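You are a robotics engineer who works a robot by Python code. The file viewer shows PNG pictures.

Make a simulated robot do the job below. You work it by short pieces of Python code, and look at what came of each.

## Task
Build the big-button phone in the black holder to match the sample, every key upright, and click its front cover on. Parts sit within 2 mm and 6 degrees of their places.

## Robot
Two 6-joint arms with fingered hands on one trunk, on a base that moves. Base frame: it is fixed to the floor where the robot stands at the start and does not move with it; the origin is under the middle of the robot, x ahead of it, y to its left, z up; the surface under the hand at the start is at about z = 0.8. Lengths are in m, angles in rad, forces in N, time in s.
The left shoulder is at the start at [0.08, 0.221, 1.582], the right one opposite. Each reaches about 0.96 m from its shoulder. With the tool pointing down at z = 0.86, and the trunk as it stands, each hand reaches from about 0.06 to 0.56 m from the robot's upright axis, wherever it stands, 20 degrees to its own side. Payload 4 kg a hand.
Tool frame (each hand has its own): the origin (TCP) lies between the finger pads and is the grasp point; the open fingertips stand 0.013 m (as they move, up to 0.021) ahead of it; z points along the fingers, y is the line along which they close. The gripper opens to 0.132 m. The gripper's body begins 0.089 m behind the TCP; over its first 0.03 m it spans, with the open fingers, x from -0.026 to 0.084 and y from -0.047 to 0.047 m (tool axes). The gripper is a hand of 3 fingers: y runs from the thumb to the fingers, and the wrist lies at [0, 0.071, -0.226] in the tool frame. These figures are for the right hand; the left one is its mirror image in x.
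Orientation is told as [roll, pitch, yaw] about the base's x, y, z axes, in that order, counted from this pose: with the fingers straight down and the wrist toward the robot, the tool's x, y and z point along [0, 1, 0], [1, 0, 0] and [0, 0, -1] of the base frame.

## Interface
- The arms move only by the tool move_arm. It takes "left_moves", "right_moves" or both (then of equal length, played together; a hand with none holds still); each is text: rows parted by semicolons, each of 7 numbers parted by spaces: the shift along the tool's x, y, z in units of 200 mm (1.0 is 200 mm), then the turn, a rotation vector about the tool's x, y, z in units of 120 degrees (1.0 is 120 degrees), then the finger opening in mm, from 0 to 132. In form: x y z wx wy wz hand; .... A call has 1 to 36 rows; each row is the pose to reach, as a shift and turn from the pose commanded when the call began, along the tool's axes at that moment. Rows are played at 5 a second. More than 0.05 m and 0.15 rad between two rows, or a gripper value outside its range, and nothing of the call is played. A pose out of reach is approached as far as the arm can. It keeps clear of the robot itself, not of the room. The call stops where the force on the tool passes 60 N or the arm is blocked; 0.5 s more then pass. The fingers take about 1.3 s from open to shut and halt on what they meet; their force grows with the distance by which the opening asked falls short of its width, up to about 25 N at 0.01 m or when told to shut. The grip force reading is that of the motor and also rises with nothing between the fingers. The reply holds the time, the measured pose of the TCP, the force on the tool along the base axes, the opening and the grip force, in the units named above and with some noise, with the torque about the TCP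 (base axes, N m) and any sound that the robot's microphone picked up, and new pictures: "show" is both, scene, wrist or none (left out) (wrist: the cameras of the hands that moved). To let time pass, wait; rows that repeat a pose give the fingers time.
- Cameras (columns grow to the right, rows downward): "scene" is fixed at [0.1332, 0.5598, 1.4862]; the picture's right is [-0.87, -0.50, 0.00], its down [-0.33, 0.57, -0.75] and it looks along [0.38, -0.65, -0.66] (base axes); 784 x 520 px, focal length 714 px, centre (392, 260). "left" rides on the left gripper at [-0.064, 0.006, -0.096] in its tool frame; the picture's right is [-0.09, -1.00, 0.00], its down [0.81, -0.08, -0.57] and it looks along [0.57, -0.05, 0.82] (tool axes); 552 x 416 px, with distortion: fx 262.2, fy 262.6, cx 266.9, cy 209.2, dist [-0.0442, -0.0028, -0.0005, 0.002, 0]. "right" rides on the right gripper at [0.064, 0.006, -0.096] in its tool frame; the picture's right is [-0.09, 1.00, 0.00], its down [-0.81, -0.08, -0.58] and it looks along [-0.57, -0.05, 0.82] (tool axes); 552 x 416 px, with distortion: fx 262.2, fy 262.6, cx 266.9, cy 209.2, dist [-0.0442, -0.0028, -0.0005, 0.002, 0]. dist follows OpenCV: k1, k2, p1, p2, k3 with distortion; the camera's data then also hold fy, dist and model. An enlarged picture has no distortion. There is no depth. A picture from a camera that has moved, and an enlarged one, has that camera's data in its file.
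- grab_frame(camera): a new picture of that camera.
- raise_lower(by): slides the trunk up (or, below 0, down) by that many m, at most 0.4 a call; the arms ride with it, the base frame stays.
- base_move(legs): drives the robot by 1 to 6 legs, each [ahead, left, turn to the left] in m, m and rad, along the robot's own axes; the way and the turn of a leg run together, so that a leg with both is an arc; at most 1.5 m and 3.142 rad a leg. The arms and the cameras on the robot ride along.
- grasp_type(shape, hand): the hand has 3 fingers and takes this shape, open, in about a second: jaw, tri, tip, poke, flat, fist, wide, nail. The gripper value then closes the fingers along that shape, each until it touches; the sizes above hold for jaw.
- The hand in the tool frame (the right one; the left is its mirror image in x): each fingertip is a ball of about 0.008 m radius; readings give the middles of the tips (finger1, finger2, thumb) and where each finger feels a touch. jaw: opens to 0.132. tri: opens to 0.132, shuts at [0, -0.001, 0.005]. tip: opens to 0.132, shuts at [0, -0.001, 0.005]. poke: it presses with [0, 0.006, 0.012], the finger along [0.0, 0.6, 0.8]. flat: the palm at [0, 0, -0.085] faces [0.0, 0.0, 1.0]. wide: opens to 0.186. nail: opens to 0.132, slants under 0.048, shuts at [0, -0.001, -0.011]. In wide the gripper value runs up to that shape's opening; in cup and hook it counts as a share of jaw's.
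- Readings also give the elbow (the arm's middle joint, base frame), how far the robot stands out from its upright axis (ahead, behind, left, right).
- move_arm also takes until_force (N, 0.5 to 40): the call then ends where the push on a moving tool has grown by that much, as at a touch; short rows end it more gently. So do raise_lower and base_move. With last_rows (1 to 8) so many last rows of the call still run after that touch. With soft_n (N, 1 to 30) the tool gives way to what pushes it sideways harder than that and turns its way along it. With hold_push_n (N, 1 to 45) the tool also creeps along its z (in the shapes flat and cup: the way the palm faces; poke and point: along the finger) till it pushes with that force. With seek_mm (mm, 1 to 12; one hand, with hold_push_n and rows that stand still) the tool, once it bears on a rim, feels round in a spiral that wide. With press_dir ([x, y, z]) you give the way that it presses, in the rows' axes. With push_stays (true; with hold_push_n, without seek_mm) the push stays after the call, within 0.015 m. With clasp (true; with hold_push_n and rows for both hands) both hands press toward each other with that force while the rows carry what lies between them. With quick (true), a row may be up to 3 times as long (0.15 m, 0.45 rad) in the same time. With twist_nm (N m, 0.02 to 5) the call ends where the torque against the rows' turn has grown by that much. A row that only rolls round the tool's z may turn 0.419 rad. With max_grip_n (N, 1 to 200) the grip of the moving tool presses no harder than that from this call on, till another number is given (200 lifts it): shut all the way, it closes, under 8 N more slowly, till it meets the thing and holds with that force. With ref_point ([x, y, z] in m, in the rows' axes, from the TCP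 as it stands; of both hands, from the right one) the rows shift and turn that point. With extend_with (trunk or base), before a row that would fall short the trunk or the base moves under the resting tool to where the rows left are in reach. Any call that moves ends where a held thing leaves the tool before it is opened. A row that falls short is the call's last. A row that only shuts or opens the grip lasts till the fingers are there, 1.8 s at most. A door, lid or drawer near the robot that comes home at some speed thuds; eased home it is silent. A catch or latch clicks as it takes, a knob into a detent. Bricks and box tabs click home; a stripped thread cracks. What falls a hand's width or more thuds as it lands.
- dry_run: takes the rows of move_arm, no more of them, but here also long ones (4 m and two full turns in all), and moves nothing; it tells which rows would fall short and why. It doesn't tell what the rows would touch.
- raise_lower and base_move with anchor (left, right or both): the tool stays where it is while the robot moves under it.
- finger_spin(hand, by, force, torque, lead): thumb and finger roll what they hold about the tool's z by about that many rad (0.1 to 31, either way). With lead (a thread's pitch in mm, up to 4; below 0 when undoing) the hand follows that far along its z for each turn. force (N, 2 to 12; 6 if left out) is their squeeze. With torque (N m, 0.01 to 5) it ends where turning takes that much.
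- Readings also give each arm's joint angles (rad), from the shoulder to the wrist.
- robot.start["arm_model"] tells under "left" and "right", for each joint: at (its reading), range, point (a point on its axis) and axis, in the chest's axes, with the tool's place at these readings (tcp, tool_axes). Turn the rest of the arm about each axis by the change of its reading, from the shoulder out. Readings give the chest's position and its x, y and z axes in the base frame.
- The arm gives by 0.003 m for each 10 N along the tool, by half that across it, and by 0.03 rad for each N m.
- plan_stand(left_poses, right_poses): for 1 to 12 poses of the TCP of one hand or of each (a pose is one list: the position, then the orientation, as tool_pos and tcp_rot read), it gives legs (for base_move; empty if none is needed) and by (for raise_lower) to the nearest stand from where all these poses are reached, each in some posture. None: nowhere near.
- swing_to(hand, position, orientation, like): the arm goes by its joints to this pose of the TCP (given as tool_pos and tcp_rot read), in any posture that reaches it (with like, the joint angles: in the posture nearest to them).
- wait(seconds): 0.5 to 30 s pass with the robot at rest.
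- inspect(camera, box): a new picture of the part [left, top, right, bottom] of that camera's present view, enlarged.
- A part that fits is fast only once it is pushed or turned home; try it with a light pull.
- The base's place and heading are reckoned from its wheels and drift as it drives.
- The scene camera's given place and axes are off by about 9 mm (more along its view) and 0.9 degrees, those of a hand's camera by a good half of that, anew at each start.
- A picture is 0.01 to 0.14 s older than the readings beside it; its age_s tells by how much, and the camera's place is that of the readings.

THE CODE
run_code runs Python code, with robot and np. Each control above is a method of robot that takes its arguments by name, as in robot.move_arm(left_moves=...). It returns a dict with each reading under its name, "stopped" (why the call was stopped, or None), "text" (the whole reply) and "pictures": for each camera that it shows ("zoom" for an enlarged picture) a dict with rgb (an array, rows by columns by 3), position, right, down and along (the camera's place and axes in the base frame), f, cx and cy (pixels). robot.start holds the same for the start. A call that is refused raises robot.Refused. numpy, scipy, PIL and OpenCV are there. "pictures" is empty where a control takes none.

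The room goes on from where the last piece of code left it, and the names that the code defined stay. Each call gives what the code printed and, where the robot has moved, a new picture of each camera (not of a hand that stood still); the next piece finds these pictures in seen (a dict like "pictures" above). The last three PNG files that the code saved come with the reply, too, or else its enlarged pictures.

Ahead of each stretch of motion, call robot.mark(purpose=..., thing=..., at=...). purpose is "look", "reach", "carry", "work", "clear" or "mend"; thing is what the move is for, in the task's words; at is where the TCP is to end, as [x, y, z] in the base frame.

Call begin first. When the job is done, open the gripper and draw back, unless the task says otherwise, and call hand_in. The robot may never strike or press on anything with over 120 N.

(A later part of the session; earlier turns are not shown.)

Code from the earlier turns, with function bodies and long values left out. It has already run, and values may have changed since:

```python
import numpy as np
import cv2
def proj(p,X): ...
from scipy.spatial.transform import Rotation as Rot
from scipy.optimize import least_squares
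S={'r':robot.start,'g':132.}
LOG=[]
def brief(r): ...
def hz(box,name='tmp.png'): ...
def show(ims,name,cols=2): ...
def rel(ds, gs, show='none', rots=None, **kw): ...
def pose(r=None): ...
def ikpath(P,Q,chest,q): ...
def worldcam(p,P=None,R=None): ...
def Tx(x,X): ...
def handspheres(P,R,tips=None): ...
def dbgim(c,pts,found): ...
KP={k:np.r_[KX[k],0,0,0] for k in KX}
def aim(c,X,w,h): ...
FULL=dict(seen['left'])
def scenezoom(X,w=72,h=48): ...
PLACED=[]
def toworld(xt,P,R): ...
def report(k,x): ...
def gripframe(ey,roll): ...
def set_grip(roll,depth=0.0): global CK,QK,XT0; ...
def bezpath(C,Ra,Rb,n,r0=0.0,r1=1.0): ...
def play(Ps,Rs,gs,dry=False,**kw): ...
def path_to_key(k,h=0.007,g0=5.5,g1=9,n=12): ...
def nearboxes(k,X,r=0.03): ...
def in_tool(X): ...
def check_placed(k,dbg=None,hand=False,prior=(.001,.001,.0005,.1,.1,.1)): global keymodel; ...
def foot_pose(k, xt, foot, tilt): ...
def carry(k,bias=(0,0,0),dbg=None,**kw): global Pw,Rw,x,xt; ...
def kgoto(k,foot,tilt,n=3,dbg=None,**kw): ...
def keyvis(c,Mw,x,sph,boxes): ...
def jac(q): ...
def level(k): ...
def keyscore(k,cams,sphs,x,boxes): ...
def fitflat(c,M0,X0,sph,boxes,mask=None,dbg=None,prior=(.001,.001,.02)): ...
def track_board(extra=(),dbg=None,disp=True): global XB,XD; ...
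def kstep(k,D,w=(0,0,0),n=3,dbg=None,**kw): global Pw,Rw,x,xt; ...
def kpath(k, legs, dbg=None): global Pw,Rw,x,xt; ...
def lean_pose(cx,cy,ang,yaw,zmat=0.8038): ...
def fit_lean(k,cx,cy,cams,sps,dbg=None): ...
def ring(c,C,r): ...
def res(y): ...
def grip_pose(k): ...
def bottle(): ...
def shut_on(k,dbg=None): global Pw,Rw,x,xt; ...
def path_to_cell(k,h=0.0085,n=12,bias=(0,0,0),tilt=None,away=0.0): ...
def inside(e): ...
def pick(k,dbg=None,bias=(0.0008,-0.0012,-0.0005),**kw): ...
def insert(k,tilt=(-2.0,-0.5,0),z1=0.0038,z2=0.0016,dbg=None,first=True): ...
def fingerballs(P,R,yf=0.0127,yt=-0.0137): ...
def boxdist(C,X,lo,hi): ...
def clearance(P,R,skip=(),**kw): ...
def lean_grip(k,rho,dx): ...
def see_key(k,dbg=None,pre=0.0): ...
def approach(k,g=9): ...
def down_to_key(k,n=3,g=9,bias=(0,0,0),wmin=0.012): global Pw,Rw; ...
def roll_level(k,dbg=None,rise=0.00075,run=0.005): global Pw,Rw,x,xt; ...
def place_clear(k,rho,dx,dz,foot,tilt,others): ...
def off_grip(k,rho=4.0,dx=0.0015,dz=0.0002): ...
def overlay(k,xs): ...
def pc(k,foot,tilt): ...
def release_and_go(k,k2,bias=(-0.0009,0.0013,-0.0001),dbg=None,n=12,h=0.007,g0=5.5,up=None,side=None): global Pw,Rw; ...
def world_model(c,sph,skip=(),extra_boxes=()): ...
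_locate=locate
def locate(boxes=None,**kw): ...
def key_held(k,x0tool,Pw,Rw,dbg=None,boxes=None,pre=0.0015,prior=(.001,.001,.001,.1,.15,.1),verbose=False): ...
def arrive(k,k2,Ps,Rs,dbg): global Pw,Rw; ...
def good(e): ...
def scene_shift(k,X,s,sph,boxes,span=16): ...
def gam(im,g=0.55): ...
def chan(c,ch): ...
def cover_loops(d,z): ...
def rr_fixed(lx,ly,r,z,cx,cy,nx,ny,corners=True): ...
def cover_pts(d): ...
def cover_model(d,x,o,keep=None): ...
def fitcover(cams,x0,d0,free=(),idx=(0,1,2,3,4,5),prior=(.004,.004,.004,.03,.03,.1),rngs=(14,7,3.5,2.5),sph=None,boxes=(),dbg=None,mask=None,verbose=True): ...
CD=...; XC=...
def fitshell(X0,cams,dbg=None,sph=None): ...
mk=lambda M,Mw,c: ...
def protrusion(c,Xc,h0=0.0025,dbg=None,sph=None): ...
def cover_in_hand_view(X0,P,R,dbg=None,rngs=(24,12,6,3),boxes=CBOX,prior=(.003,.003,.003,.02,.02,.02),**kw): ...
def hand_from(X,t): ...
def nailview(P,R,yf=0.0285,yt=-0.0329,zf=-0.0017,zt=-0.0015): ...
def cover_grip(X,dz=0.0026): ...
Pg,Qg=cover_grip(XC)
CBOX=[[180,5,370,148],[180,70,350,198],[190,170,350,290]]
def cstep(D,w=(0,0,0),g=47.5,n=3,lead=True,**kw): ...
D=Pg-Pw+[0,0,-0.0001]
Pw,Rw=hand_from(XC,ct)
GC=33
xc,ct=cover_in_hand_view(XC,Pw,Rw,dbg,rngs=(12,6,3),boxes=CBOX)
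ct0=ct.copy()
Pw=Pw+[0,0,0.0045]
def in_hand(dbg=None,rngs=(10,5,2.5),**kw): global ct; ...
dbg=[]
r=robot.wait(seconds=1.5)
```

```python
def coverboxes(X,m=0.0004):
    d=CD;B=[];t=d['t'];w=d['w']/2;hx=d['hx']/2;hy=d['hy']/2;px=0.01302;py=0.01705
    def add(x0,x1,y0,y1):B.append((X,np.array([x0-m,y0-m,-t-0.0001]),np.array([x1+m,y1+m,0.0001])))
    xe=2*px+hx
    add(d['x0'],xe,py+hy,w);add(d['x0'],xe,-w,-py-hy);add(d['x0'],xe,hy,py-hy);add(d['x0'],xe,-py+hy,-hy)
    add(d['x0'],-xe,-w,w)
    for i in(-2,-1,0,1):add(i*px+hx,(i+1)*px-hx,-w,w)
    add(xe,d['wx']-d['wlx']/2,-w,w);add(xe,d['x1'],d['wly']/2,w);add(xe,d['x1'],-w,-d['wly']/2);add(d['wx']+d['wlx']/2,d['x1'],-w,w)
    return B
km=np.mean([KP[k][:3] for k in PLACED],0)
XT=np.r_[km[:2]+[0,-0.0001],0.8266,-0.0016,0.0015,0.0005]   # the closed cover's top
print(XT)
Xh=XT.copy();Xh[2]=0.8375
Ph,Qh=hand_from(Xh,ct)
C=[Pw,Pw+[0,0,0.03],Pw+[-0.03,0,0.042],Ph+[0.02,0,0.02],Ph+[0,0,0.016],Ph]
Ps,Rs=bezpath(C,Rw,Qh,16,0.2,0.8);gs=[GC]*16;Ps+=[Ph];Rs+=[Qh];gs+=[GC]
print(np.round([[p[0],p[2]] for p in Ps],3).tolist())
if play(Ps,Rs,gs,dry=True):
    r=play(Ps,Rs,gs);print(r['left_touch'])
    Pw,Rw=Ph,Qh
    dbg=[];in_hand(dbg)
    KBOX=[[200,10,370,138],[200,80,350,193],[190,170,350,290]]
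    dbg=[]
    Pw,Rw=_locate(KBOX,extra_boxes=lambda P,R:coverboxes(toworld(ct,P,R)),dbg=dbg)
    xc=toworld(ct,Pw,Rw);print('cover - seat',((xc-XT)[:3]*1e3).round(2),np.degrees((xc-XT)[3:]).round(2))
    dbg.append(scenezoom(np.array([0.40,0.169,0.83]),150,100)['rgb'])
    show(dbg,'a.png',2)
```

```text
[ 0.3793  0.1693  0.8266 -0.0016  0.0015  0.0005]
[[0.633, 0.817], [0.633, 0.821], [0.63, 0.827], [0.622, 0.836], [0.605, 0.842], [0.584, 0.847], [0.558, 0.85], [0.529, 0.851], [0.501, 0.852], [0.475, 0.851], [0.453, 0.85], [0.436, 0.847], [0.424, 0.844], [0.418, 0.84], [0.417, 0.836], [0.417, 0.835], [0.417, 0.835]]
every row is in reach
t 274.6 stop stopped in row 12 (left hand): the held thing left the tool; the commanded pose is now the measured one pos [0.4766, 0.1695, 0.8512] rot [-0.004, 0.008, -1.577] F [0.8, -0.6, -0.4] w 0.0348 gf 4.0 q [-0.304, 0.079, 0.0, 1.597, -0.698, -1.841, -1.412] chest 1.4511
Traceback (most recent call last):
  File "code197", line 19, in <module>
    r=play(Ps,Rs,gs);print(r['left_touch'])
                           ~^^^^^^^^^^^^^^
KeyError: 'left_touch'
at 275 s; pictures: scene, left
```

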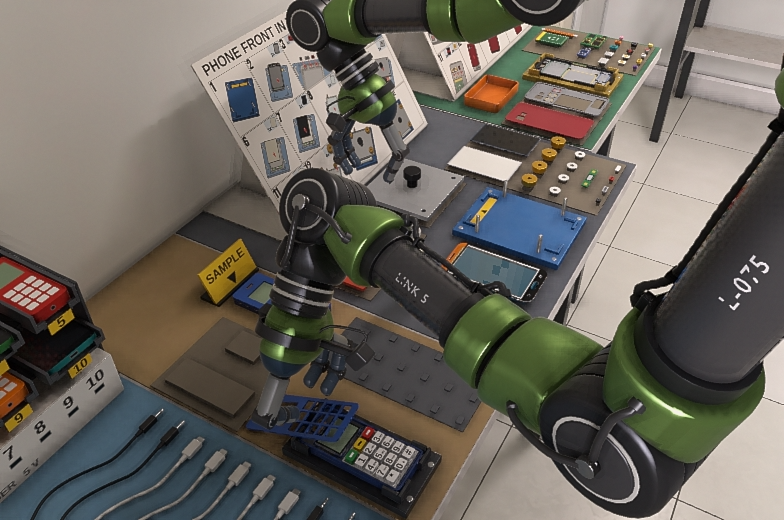

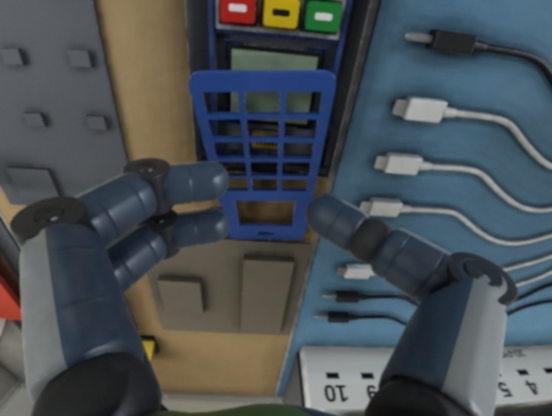

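```python
print(S['r']['text'])
P_,R_=pose()
a=scenezoom(np.array([0.48,0.17,0.82]),150,100);b=scenezoom(np.array([0.405,0.169,0.824]),180,120)
c=hz([170,40,360,183]);d=hz([180,130,350,258])
show([gam(a['rgb'],0.75),b,c,d],'a.png',2)
```

```text
t: 274.6
left_tool_pos: [0.4766, 0.1695, 0.8512]
left_tcp_rot: [-0.004, 0.008, -1.577]
left_wrist_force: [0.8, -0.6, -0.4]
left_torque: [0.02, 0.04, -0.01]
left_grip_width: 0.0348
left_gripper_force: 4.0
left_shape: nail
left_fingertips: [[-0.0121, 0.0248, -0.012], [0.0122, 0.025, -0.0119], [0.0008, -0.024, -0.0125]]
left_joint angles: [-0.304, 0.079, 0.0, 1.597, -0.698, -1.841, -1.412]
left_elbow: [0.1439, 0.2013, 1.0792]
right_tool_pos: [0.6399, -0.2357, 0.8826]
right_tcp_rot: [0.0, 0.004, 0.001]
right_wrist_force: [0.0, 0.2, -0.9]
right_torque: [0.01, 0.04, -0.01]
right_grip_width: 0.0493
right_gripper_force: 0.0
right_shape: jaw
right_fingertips: [[0.0121, 0.0322, 0.0051], [-0.0123, 0.0326, 0.0049], [-0.0004, -0.0337, 0.0042]]
right_joint angles: [0.023, 0.841, 0.0, 0.483, -0.016, -2.025, -0.024]
right_elbow: [0.387, -0.2258, 1.2292]
left joints allow a turn about the tool's z of: [1.571, -0.175]
trunk travel left (down, up): [-0.703, 0.137]
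robot x, y, heading: [0.0012, -0.0035, -0.001]
stands out: [0.767, 0.29, 0.31, 0.295]
chest position: [0.0059, 0.0005, 1.4511]
chest axes: [[1.0, 0.0, -0.0038], [0.0, 1.0, 0.0004], [0.0038, -0.0004, 1.0]]
stopped in row 12 (left hand): the held thing left the tool; the commanded pose is now the measured one
at 275 s; pictures: tmp.png, a.png
```

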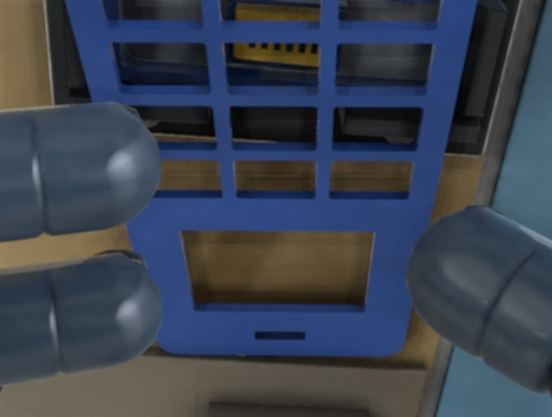

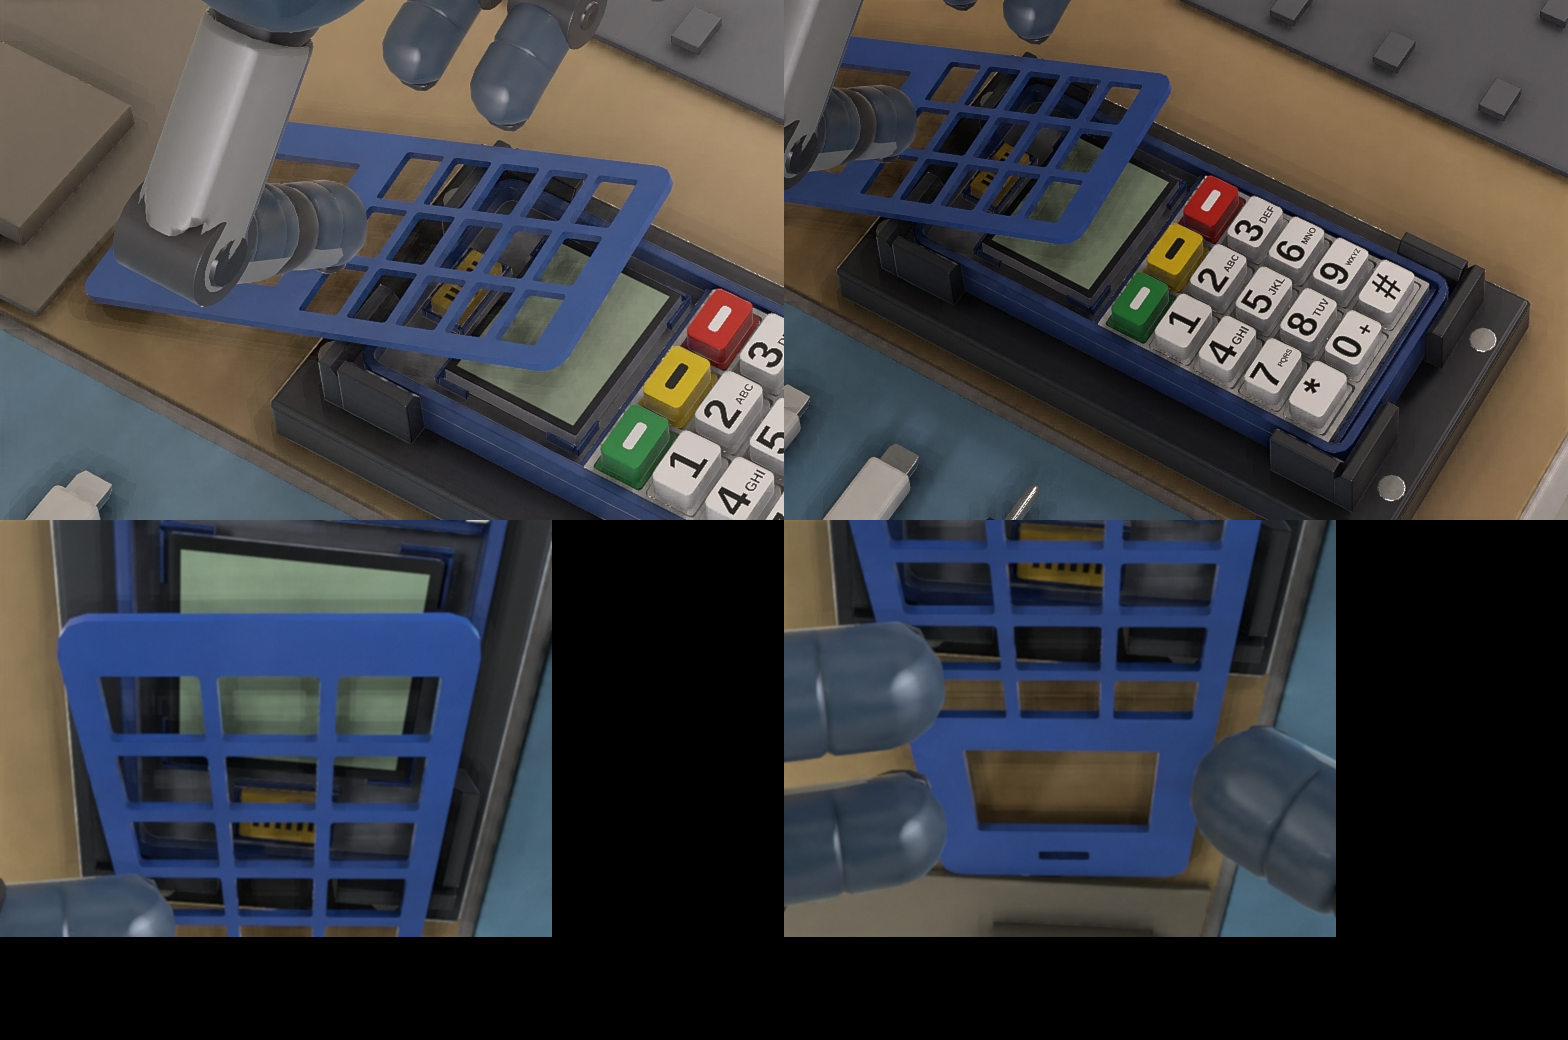

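```python
P_,R_=pose();Pw,Rw=P_+[-0.001,0,0.001],R_
Pw,Rw=_locate([[200,0,360,60],[200,20,340,125]],extra_boxes=lambda P,R:[(np.array([0.48,0.17,0.83,0,0,0]),np.array([-.06,-.032,-.02]),np.array([.07,.032,.018]))])
ca=scenezoom(np.array([0.48,0.17,0.82]),150,100);ch_=worldcam(hz([170,40,360,183]),Pw,Rw);cd_=worldcam(hz([180,130,350,258]),Pw,Rw)
# first guess from hole corners
px,py=0.01302,0.01705;hx,hy=CD['hx']/2,CD['hy']/2
pts=[(ca,[-2*px-hx,-py-hy,0],(637,184)),(ca,[-2*px-hx,py+hy,0],(545,346)),(ca,[2*px+hx,-py-hy,0],(411,152)),(ch_,[-2*px-hx,-py-hy,0],(99,157)),(ch_,[-2*px-hx,py+hy,0],(440,157)),(cd_,[CD['wx']-0.015,-0.019,0],(181,231)),(cd_,[CD['wx']-0.015,0.019,0],(374,232))]
s=least_squares(lambda y:np.concatenate([proj(c,Tx(y,X))[0]-uv for c,X,uv in pts]),[0.46,0.168,0.833,0,0.35,0],x_scale=[1e-3]*3+[.02]*3);print(s.x,s.fun.round(1))
dbg=[];sp=handspheres(Pw,Rw)
XC2,_=fitcover([ca,ch_,cd_],s.x,CD,sph=[sp[1],sp[0],sp[0]],rngs=(8,4,2.5),dbg=dbg)
for p in([CD['x0'],0,-.002],[0.012,0,-.002],[0.028,-0.029,-.001],[0.04,0.029,-.001],[0.052,-0.029,-.001],[CD['x1'],0.024,-.002],[CD['x1'],-0.024,-.002]):print(p,Tx(XC2,p).round(4))
dbg.append(gam(scenezoom(np.array(S['r']['right_tool_pos'])+[0,0,0.025],120,80)['rgb'],0.7))
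show(dbg,'a.png',2)
```

```text
loc n [362, 59] inl 0.78 d [-0.85  0.83  1.49] [-4.1 -2.3 -3.3] sd [0.08 0.08 0.27]
[0.4618 0.1666 0.8342 0.0252 0.3281 0.0981] [ -1.8  -1.6 -16.2   0.5  -4.8   1.3  -7.   -4.4  -0.6  -5.9  -2.   -1.    2.3   0. ]
  cover n [525, 380, 426] inl 0.66 pos [461.81 166.75 835.1 ] deg [ 0.83 19.82  5.14] sd [0.01 0.01 0.02 0.52 0.33 0.31]
[np.float64(-0.03915244090281625), 0, -0.002] [0.4245 0.1632 0.8464]
[0.012, 0, -0.002] [0.4724 0.1678 0.8292]
[0.028, -0.029, -0.001] [0.4902 0.1404 0.8238]
[0.04, 0.029, -0.001] [0.4965 0.1992 0.8215]
[0.052, -0.029, -0.001] [0.5127 0.1426 0.8157]
[np.float64(0.09105768813980256), 0.024, -0.002] [0.5444 0.1989 0.8032]
[np.float64(0.09105768813980256), -0.024, -0.002] [0.5485 0.1511 0.8017]
at 275 s; pictures: tmp.png, a.png
```

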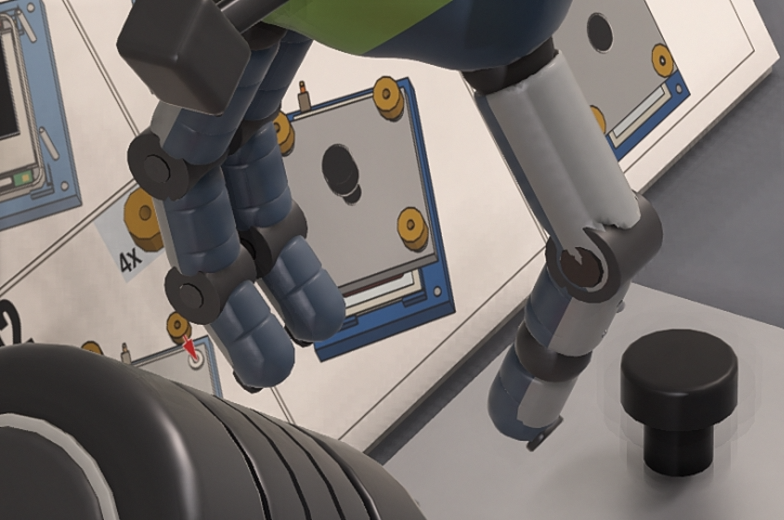

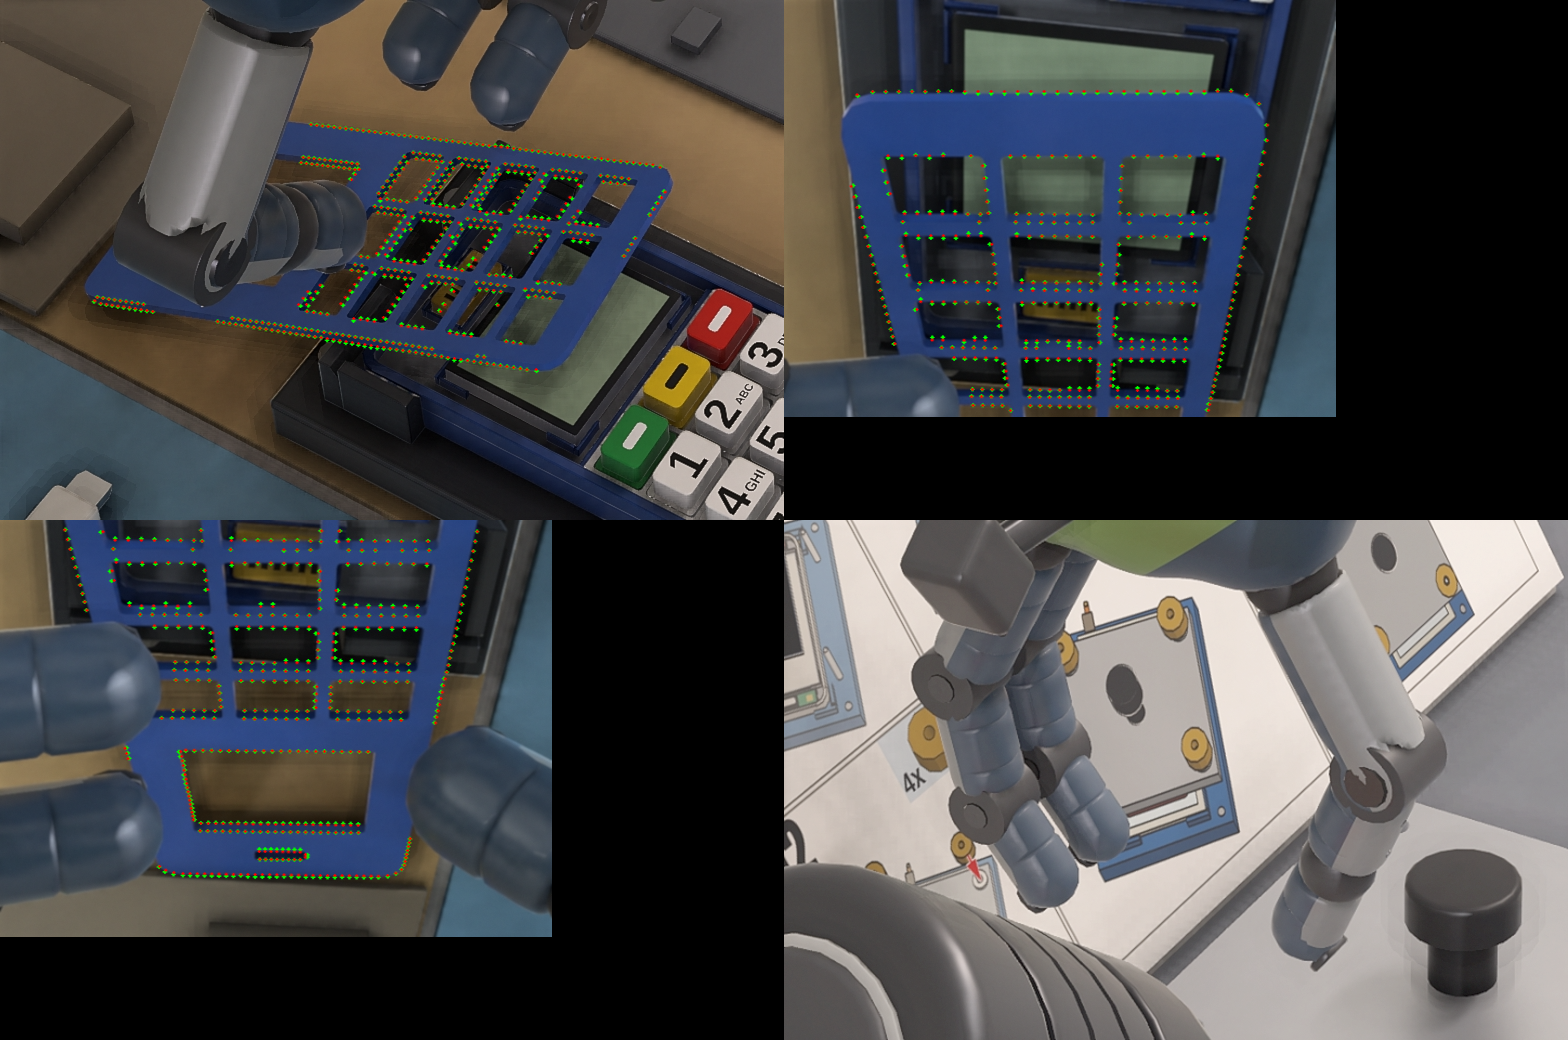

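```python
dbg=[]
XC2,_=fitcover([ca],XC2,CD,sph=[sp[1]],rngs=(6,4,2.5),dbg=dbg)
xh,_=fitcover([ch_,cd_],XC2,CD,sph=[sp[0]]*2,rngs=(12,8,4,2.5),dbg=dbg)
ct=in_tool(xh);Pw,Rw=hand_from(XC2,ct);print(Pw,pose()[0],np.degrees(Rot.from_matrix(Rw@pose()[1].T).as_rotvec()))
for p in([CD['x0'],0,-.002],[0.012,0,-.002],[CD['x1']-0.001,0.024,-.002],[CD['x1']-0.001,-0.024,-.002]):print(np.round(p,3),Tx(XC2,p).round(4))
def pad_grip(X,xg=0.040,below=0.0003):
    Rc=Rot.from_rotvec(X[3:]).as_matrix();Q=Rc@Rot.from_rotvec([-0.0133,0,0]).as_matrix()@np.diag([1,-1,-1.])
    return Tx(X,[xg,0,-CD['t']/2-below])-Q@np.array([0,0,0.0045]),Q
Pg,Qg=pad_grip(XC2);Pt,Qt=pad_grip(XT);print(Pg,Pt)
for t in([-0.012,0.037,0.005],[0.012,0.037,0.005],[0,-0.038,0.004]):print((Pg+Qg@t).round(4))
q=np.array(S['r']['left_joint angles']);chp=np.array(S['r']['chest position'])
for cz in(1.45,1.48,1.50,1.52,1.54,1.56,1.58):
    c2=chp.copy();c2[2]=cz
    q1,e1=ikpath(Pg,Qg,c2,q);q2,e2=ikpath(Pt,Qt,c2,q);q3,e3=ikpath(Pg-Qg[:,2]*0.03,Qg,c2,q);q4,e4=ikpath(*pose(),c2,q)
    print(cz,np.round(q1,2),np.round(e1,4),np.round(q3[5],2),np.round(e3,4),np.round(q2,2),np.round(e2,4),np.round(q4[3],2),np.round(e4,4))
show(dbg,'a.png',2)
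```

```text
cover n [698] inl 0.76 pos [460.86 166.65 835.44] deg [ 1.2  18.36  6.3 ] sd [0.2  0.24 0.41 0.73 0.74 0.64]
  cover n [379, 414] inl 0.64 pos [461.96 166.84 834.78] deg [ 0.65 19.73  5.18] sd [0.02 0.01 0.05 0.92 0.49 0.4 ]
[0.4742 0.1701 0.8537] [0.4766 0.1695 0.8512] [ 0.5617 -1.4817  0.7999]
[-0.039  0.    -0.002] [0.4233 0.1623 0.8458]
[ 0.012  0.    -0.002] [0.4716 0.168  0.8298]
[ 0.09   0.024 -0.002] [0.5427 0.2005 0.8062]
[ 0.09  -0.024 -0.002] [0.5477 0.1528 0.8044]
[0.4996 0.1711 0.826 ] [0.4193 0.1694 0.8298]
[0.4907 0.133  0.8241]
[0.5134 0.1357 0.8165]
[0.4942 0.2089 0.8231]
1.45 [-0.23  0.39  0.    1.06 -0.62 -1.94 -1.42] 0.0 -2.0 0.0 [-0.34 -0.06  0.    1.69 -0.66 -1.83 -1.34] 0.0 1.58 0.0
1.48 [-0.23  0.42  0.    0.92 -0.6  -1.85 -1.36] 0.0 -1.91 0.0 [-0.34 -0.05  0.    1.59 -0.65 -1.76 -1.29] 0.0 1.48 0.0
1.5 [-0.23  0.45  0.    0.8  -0.59 -1.78 -1.31] 0.0 -1.85 0.0 [-0.34 -0.04  0.    1.52 -0.64 -1.71 -1.25] 0.0 1.42 0.0
1.52 [-0.23  0.5   0.    0.66 -0.58 -1.7  -1.25] 0.0 -1.79 0.0 [-0.34 -0.03  0.    1.45 -0.64 -1.66 -1.21] 0.0 1.34 0.0
1.54 [-0.23  0.59  0.    0.42 -0.57 -1.57 -1.18] 0.0 -1.7 0.0 [-0.34 -0.01  0.    1.37 -0.64 -1.61 -1.18] 0.0 1.26 0.0
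1.56 [-0.23  0.67  0.    0.21 -0.58 -1.44 -1.1 ] 0.007 -1.58 0.0 [-0.34  0.01  0.    1.29 -0.64 -1.56 -1.14] 0.0 1.18 0.0
1.58 [-0.23  0.64  0.    0.21 -0.58 -1.39 -1.07] 0.0169 -1.45 0.0072 [-0.34  0.03  0.    1.19 -0.64 -1.51 -1.1 ] 0.0 1.08 0.0
at 275 s; pictures: a.png
```

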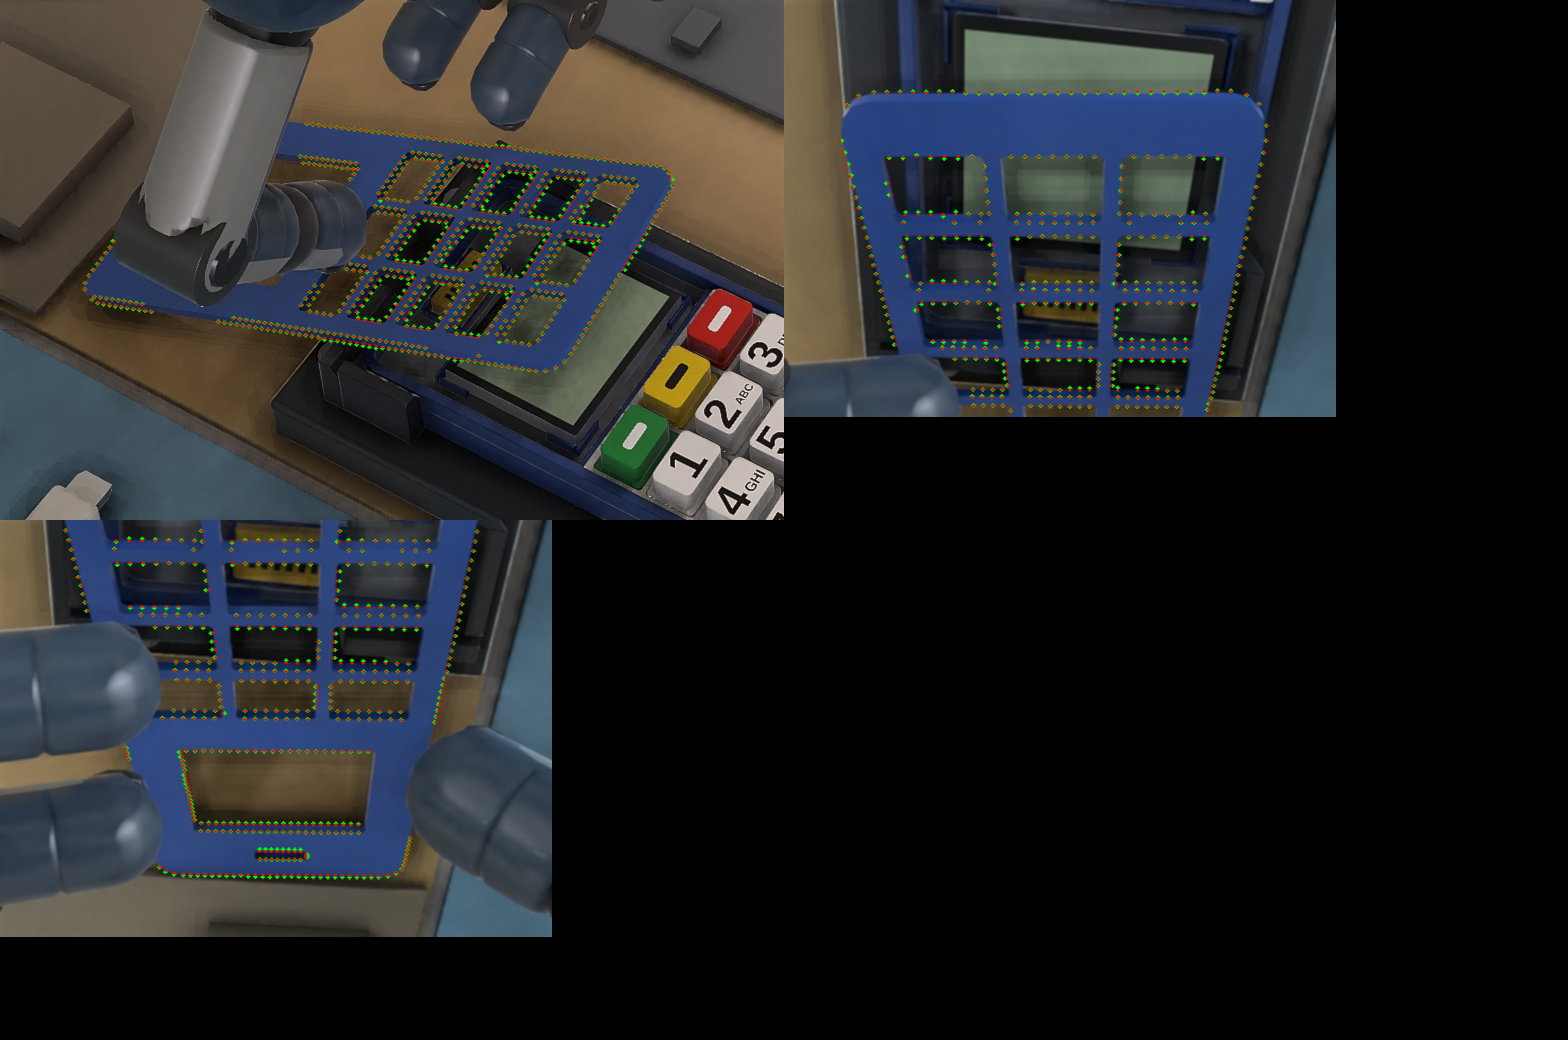

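```python
_cm0=cover_model
def cover_model(d,x,o,keep=None):
    M,keep=_cm0(d,x,o,keep);M['ch']=np.where(M['ch']==5,4,M['ch']);return M,keep
_fc=fitcover
def fitcover(cams,*a,**k):
    for c in cams:chan(c,4)
    return _fc(cams,*a,**k)
dbg=[]
# model sizes with this channel, from the pictures of the cover on its block are gone; check on the present ones
ca2=[scenezoom(Tx(XC2,[-0.005,0,0]),105,70),scenezoom(Tx(XC2,[0.055,0,0]),96,64)]
m01=lambda M,Mw,c:M['kind']<2
XC2,_=fitcover(ca2,XC2,CD,sph=[sp[1]]*2,rngs=(10,6,4,2.5),dbg=dbg,prior=(.004,.004,.004,.1,.1,.1))
for p in([CD['x0'],0,-.002],[0.012,0,-.002],[CD['x1']-0.001,0.024,-.002],[CD['x1']-0.001,-0.024,-.002]):print(np.round(p,3),Tx(XC2,p).round(4))
xh,_=fitcover([ch_,cd_],XC2,CD,sph=[sp[0]]*2,rngs=(14,8,4,2.5),dbg=dbg,prior=(.004,.004,.004,.1,.1,.1))
show(dbg,'a.png',2)
```

```text
cover n [675, 483] inl 1.00 pos [460.99 166.4  835.01] deg [ 1.14 18.38  6.28] sd [0.1  0.12 0.2  0.35 0.36 0.29]
[-0.039  0.    -0.002] [0.4234 0.1621 0.8454]
[ 0.012  0.    -0.002] [0.4717 0.1677 0.8293]
[ 0.09   0.024 -0.002] [0.5428 0.2002 0.8058]
[ 0.09  -0.024 -0.002] [0.5478 0.1525 0.804 ]
  cover n [395, 437] inl 0.98 pos [462.26 166.81 833.92] deg [ 0.7  19.41  5.11] sd [0.02 0.01 0.04 0.73 0.36 0.33]
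at 275 s; pictures: tmp.png, a.png
```

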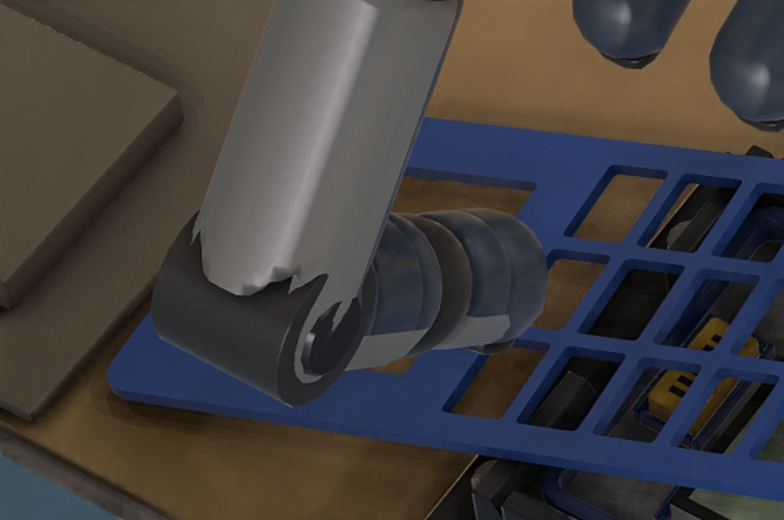

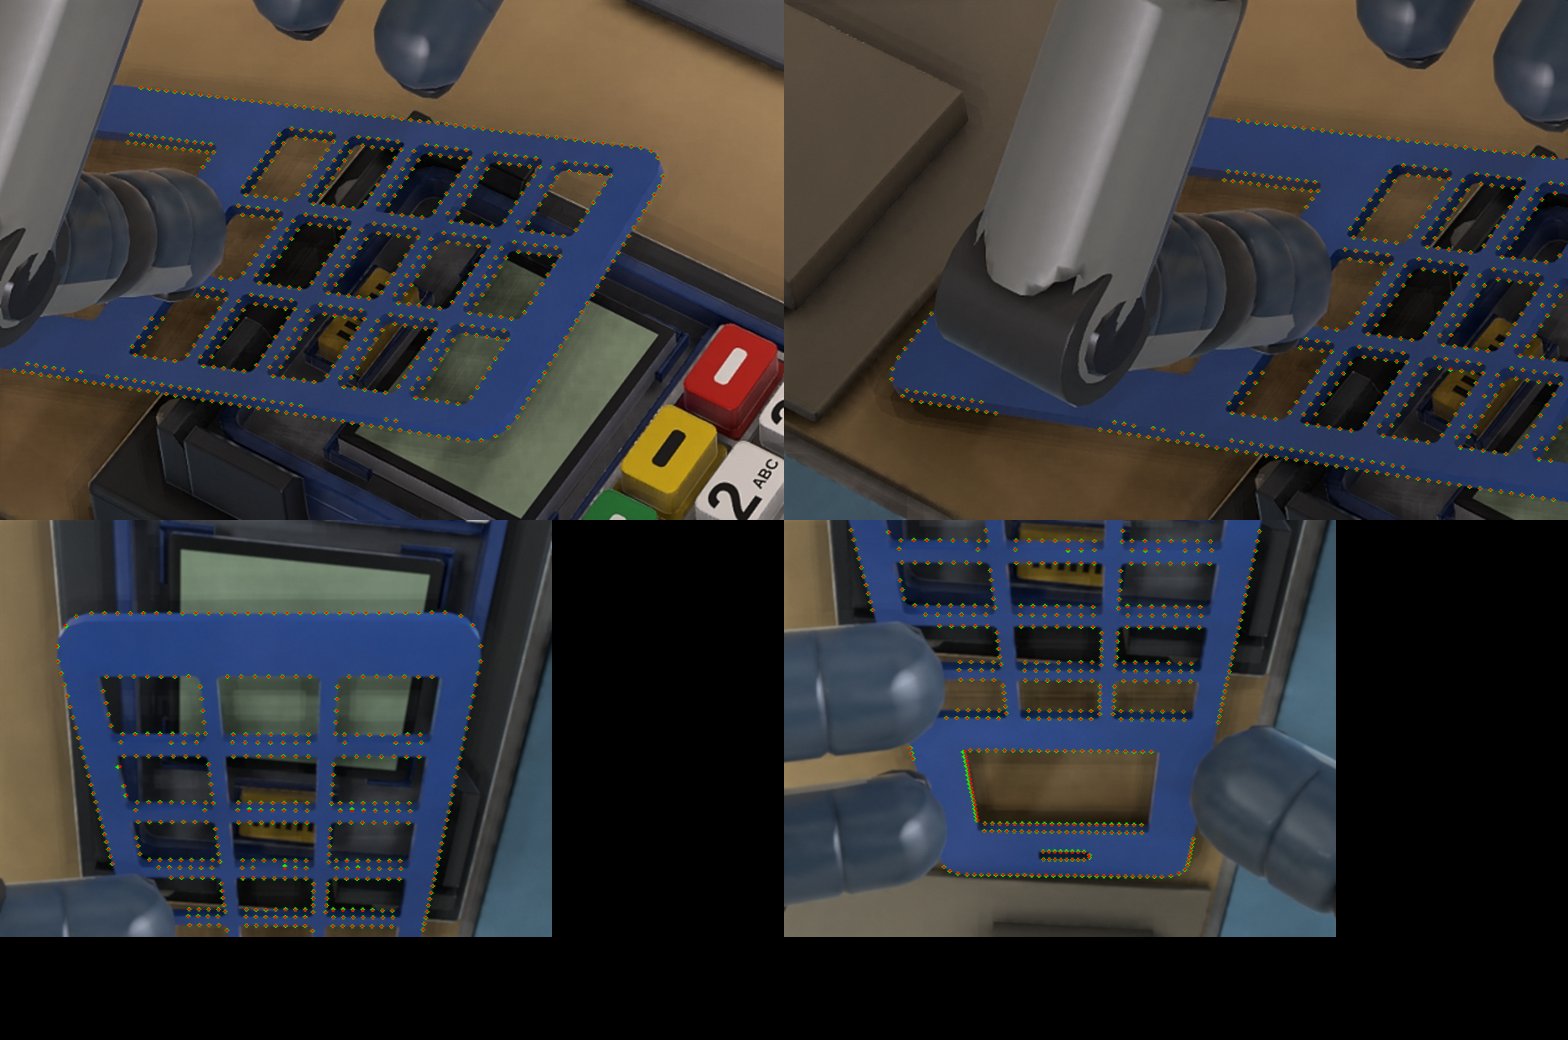

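```python
g_=robot.grab_frame(camera='left');print([k for k in g_.keys()]);print(g_['text'][:600])
p_=g_['pictures']['left'];print(p_['position'],p_['right'],p_['along'])
w_=worldcam(FULL,*pose());print(w_['position'],w_['right'],w_['along'])
hh=hz([170,40,360,183]);print(hh['position'],hh['right'],hh['along'])
```

```text
['stopped', 'text', 'taken', 'pictures']
taken
[0.4122 0.1632 0.9482] [-0.0855  0.9964  0.0068] [ 0.5701  0.0545 -0.8197]
[0.4117 0.1621 0.9549] [-0.0847  0.9964  0.0101] [ 0.5766  0.0573 -0.815 ]
[0.4122 0.1632 0.9482] [-0.0855  0.9964  0.0068] [ 0.5701  0.0545 -0.8197]
at 275 s; pictures: tmp.png
```

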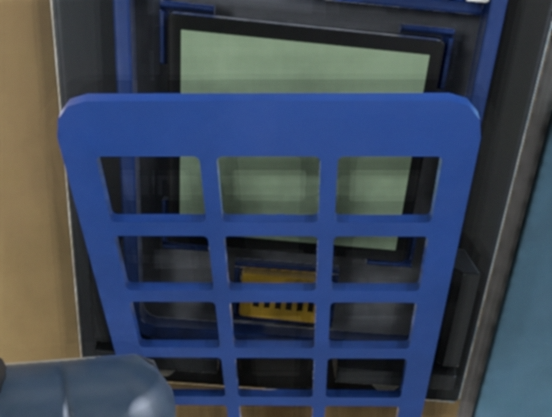

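```python
views=[hz([200,0,360,60]),hz([200,20,340,125]),hz([170,40,360,183]),hz([180,130,350,258])]
P_,R_=pose();cams=[worldcam(v,P_,R_) for v in views]
xh,_=fitcover(cams[2:],XC2+[0.002,0,-0.002,0,0.018,-0.02],CD,sph=[handspheres(P_,R_)[0]]*2,rngs=(14,8,4,2.5),prior=(.004,.004,.004,.1,.1,.1))
ct=np.r_[R_.T@(xh[:3]-P_),Rot.from_matrix(R_.T@Rot.from_rotvec(xh[3:]).as_matrix()).as_rotvec()]
Pa,Ra=hand_from(XC2,ct);print(((Pa-P_)*1e3).round(2),np.degrees(Rot.from_matrix(Ra@R_.T).as_rotvec()).round(2))
ims=[]
for v in views[:2]:
    c=worldcam(v,Pa,Ra);M=world_model(c,None,(),coverboxes(XC2));ims.append(dbgim(c,proj(c,M['X']),[]))
s=scenezoom(np.array([0.41,0.169,0.825]),120,80);M=world_model(s,None,(),coverboxes(XC2));ims.append(dbgim(s,proj(s,M['X']),[]))
show(ims,'a.png',2)
```

```text
cover n [397, 438] inl 0.98 pos [463.08 166.02 832.44] deg [ 0.9  19.53  5.34] sd [0.02 0.01 0.04 0.73 0.36 0.33]
[-2.52  0.44  2.86] [ 0.45 -1.14  0.87]
at 275 s; pictures: tmp.png, a.png
```

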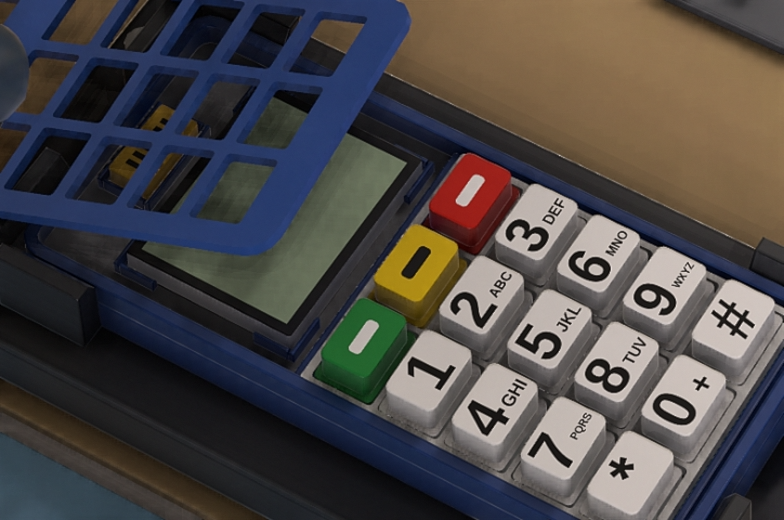

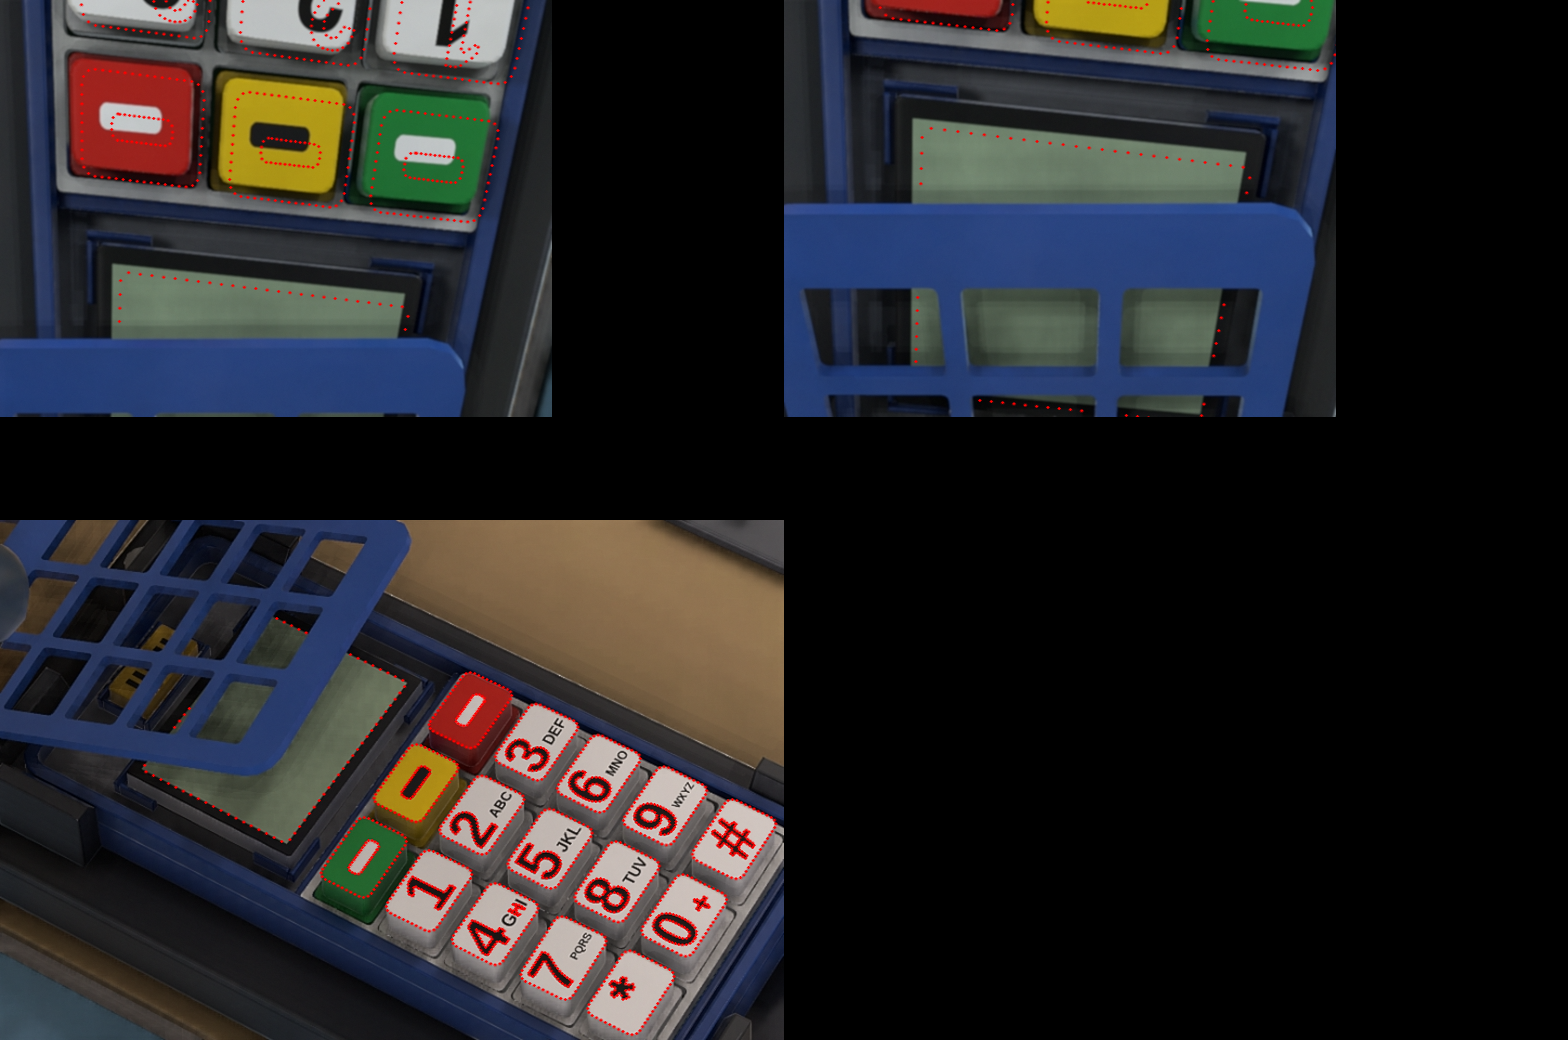

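```python
XC2=np.r_[0.46226,0.16681,0.83392,np.radians([0.7,19.41,5.11])]
Pg,Qg=pad_grip(XC2,0.041);print(Pg)
robot.mark(purpose='mend',thing='front cover',at=[float(v) for v in Pg])
r=robot.raise_lower(by=0.04);S['r']=r;LOG.append(r);brief(r)
r=robot.grasp_type(shape='jaw',hand='left');S['r']=r;LOG.append(r);brief(r);print(r['left_fingertips'])
P_,R_=pose();Pw,Rw=P_+[-0.001,0.0005,0.0012],R_
Ph=Pg-Qg[:,2]*0.016
C=[Pw,Pw+[0.015,0,0],Ph-Qg[:,2]*0.025,Ph]
Ps,Rs=bezpath(C,Rw,Qg,8,0.0,0.85);gs=[68]*8;Ps+=[Ph];Rs+=[Qg];gs+=[68]
print(np.round(Ps,3).tolist())
ok=play(Ps,Rs,gs,dry=True)
if ok:
    r=play(Ps,Rs,gs,max_grip_n=8);print(r['left_fingertips'],r.get('left_touch'));Pw,Rw=Ph,Qg
```

```text
[0.5018 0.1705 0.8234]
t 275.8 stop None pos [0.4757, 0.1708, 0.8927] rot [-0.004, 0.008, -1.577] F [-0.2, -0.6, 0.1] w 0.0329 gf 0.0 q [-0.302, 0.077, 0.0, 1.6, -0.698, -1.84, -1.412] chest 1.4909
t 276.7 stop None pos [0.4766, 0.1693, 0.8918] rot [-0.002, 0.008, -1.577] F [-1.0, -0.3, -0.1] w 0.1305 gf 0.1 q [-0.304, 0.079, 0.0, 1.599, -0.698, -1.841, -1.41] chest 1.4909
[[-0.0123, 0.0734, 0.006], [0.0116, 0.073, 0.0056], [0.0, -0.071, 0.0045]]
[[0.477, 0.17, 0.893], [0.483, 0.17, 0.891], [0.492, 0.17, 0.884], [0.502, 0.171, 0.872], [0.508, 0.171, 0.857], [0.509, 0.171, 0.846], [0.508, 0.171, 0.84], [0.507, 0.171, 0.838], [0.507, 0.171, 0.838]]
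every row is in reach
t 278.7 stop None pos [0.5077, 0.1705, 0.8377] rot [-0.34, 0.013, -1.481] F [-0.3, 0.2, 0.1] w 0.0675 gf 0.1 q [-0.225, 0.443, 0.0, 0.89, -0.595, -1.836, -1.384] chest 1.4909
[[-0.0115, 0.0424, 0.0047], [0.012, 0.0417, 0.0049], [-0.0001, -0.0432, 0.0039]] None
at 279 s; pictures: scene, right, left
```

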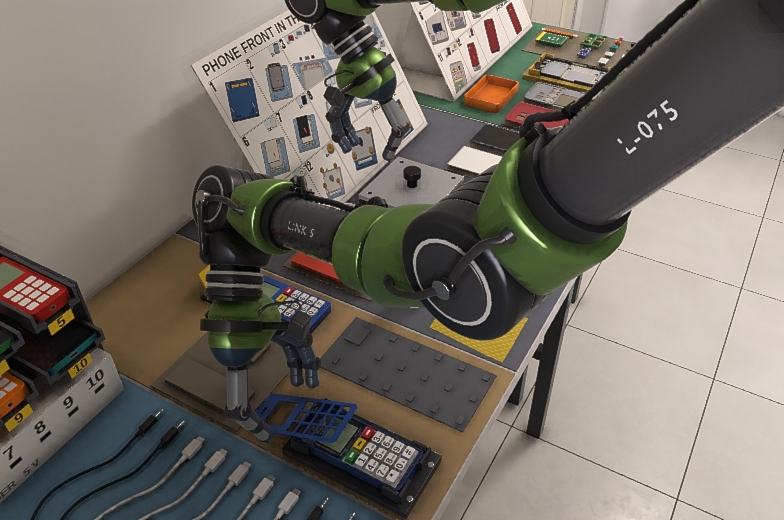

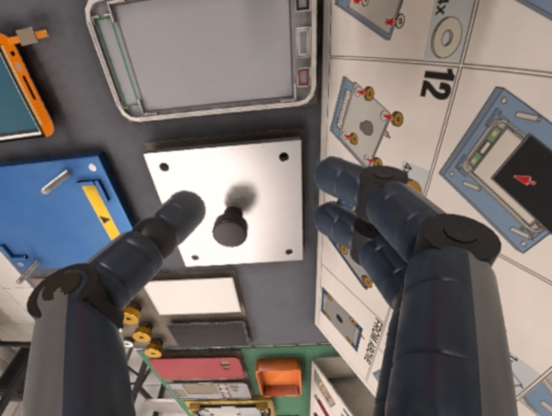

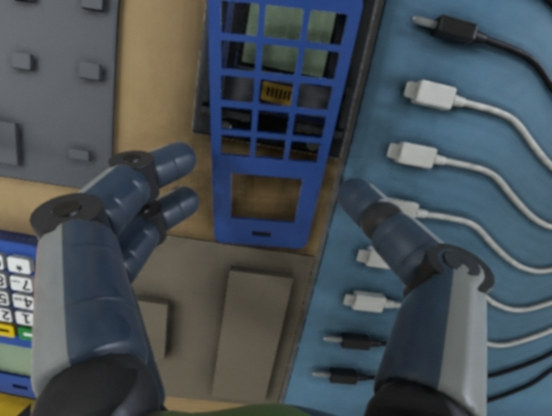

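```python
def handspheres(P,R,tips=None):
    tips=np.array(S['r']['left_fingertips']) if tips is None else np.array(tips);L=[]
    for i,sx in enumerate((-0.012,0.012)):
        y=tips[i,1];L.append([((sx,y,0.005),0.0092),((sx,y+0.011,-0.014),0.0115),((sx,0.04+0.45*y,-0.047),0.015),((sx,0.033,-0.092),0.015)])
    y=tips[2,1];L.append([((0,y,0.004),0.0105),((0,y-0.011,-0.014),0.0115),((0,-0.044+0.45*y,-0.045),0.017),((0,-0.036,-0.092),0.017)])
    C=[];r=[]
    for ch in L:
        for (a,ra),(b,rb) in zip(ch,ch[1:]):
            for t in np.linspace(0,1,8):C.append(np.array(a)*(1-t)+np.array(b)*t);r.append(ra*(1-t)+rb*t)
    body=[((0,0.01,-0.125),0.047),((-0.072,0.007,-0.112),0.023),((0,0.04,-0.18),0.05)]
    return (P+np.array(C)@R.T,np.array(r)),(P+np.array(C+[b[0] for b in body])@R.T,np.array(r+[b[1] for b in body]))
CBOX=[[190,0,370,136],[190,70,350,190],[190,150,340,263]]
dbg=[]
xc,ct=cover_in_hand_view(XC2,Pw,Rw,dbg,rngs=(20,10,5,2.5),boxes=CBOX)
Pw,Rw=hand_from(XC2,ct);print('hand - grip (tool axes)',(Qg.T@(Pw-Pg)*1e3).round(2),np.degrees(Rot.from_matrix(Qg.T@Rw).as_rotvec()).round(2))
def ballview(tp):
    s=scenezoom(Tx(XC2,[0.03,0,0]),135,90);xs_,_=fitcover([s],toworld(ct,Pw,Rw),CD,idx=(0,1),sph=[handspheres(Pw,Rw)[1]],rngs=(8,4,2.5));Ps_,Rs_=hand_from(xs_,ct)
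    cs=[scenezoom(Ps_+Rs_@tp[:2].mean(0),48,32),scenezoom(Ps_+Rs_@tp[2],48,32)];out=[]
    hs=[worldcam(hz(aim(worldcam(FULL,Pw,Rw),Pw+Rw@t,100,75)),Ps_,Rs_) for t in(tp[:2].mean(0),tp[2])]
    for c in cs+hs:
        im=gam(c['rgb'],0.6).copy()
        for t,rr in zip(tp,(.008,.008,.009)):
            X=Ps_+Rs_@t;d=X-c['position'];L=np.linalg.norm(d);d/=L;a=np.cross(d,[1,0,0]);a/=np.linalg.norm(a);b=np.cross(d,a);th=np.linspace(0,2*np.pi,60)
            ring=X-d*rr**2/L+rr*np.sqrt(1-(rr/L)**2)*(np.outer(np.cos(th),a)+np.outer(np.sin(th),b))
            for u,v in proj(c,ring):
                if abs(u)<3000 and abs(v)<3000:cv2.circle(im,(int(round(u)),int(round(v))),1,(255,0,0),-1)
        out.append(im)
    return out
tp=np.array([[-0.012,0.0418,0.005],[0.012,0.0418,0.005],[0,-0.0428,0.004]])
show(ballview(tp),'a.png',2);show(dbg,'b.png',3)
```

```text
cover n [220, 299, 243] inl 0.98 pos [462.76 166.29 833.93] deg [ 0.96 19.3   5.11] sd [0.01 0.01 0.03 1.01 0.42 0.23]
hand - grip (tool axes) [ -0.37  -0.62 -15.75] [-0.25 -0.12  0.04]
  cover n [849] inl 0.97 pos [462.37 167.12 833.92] deg [ 0.7  19.41  5.11] sd [0.01 0.01]
at 279 s; pictures: tmp.png, a.png, b.png
```

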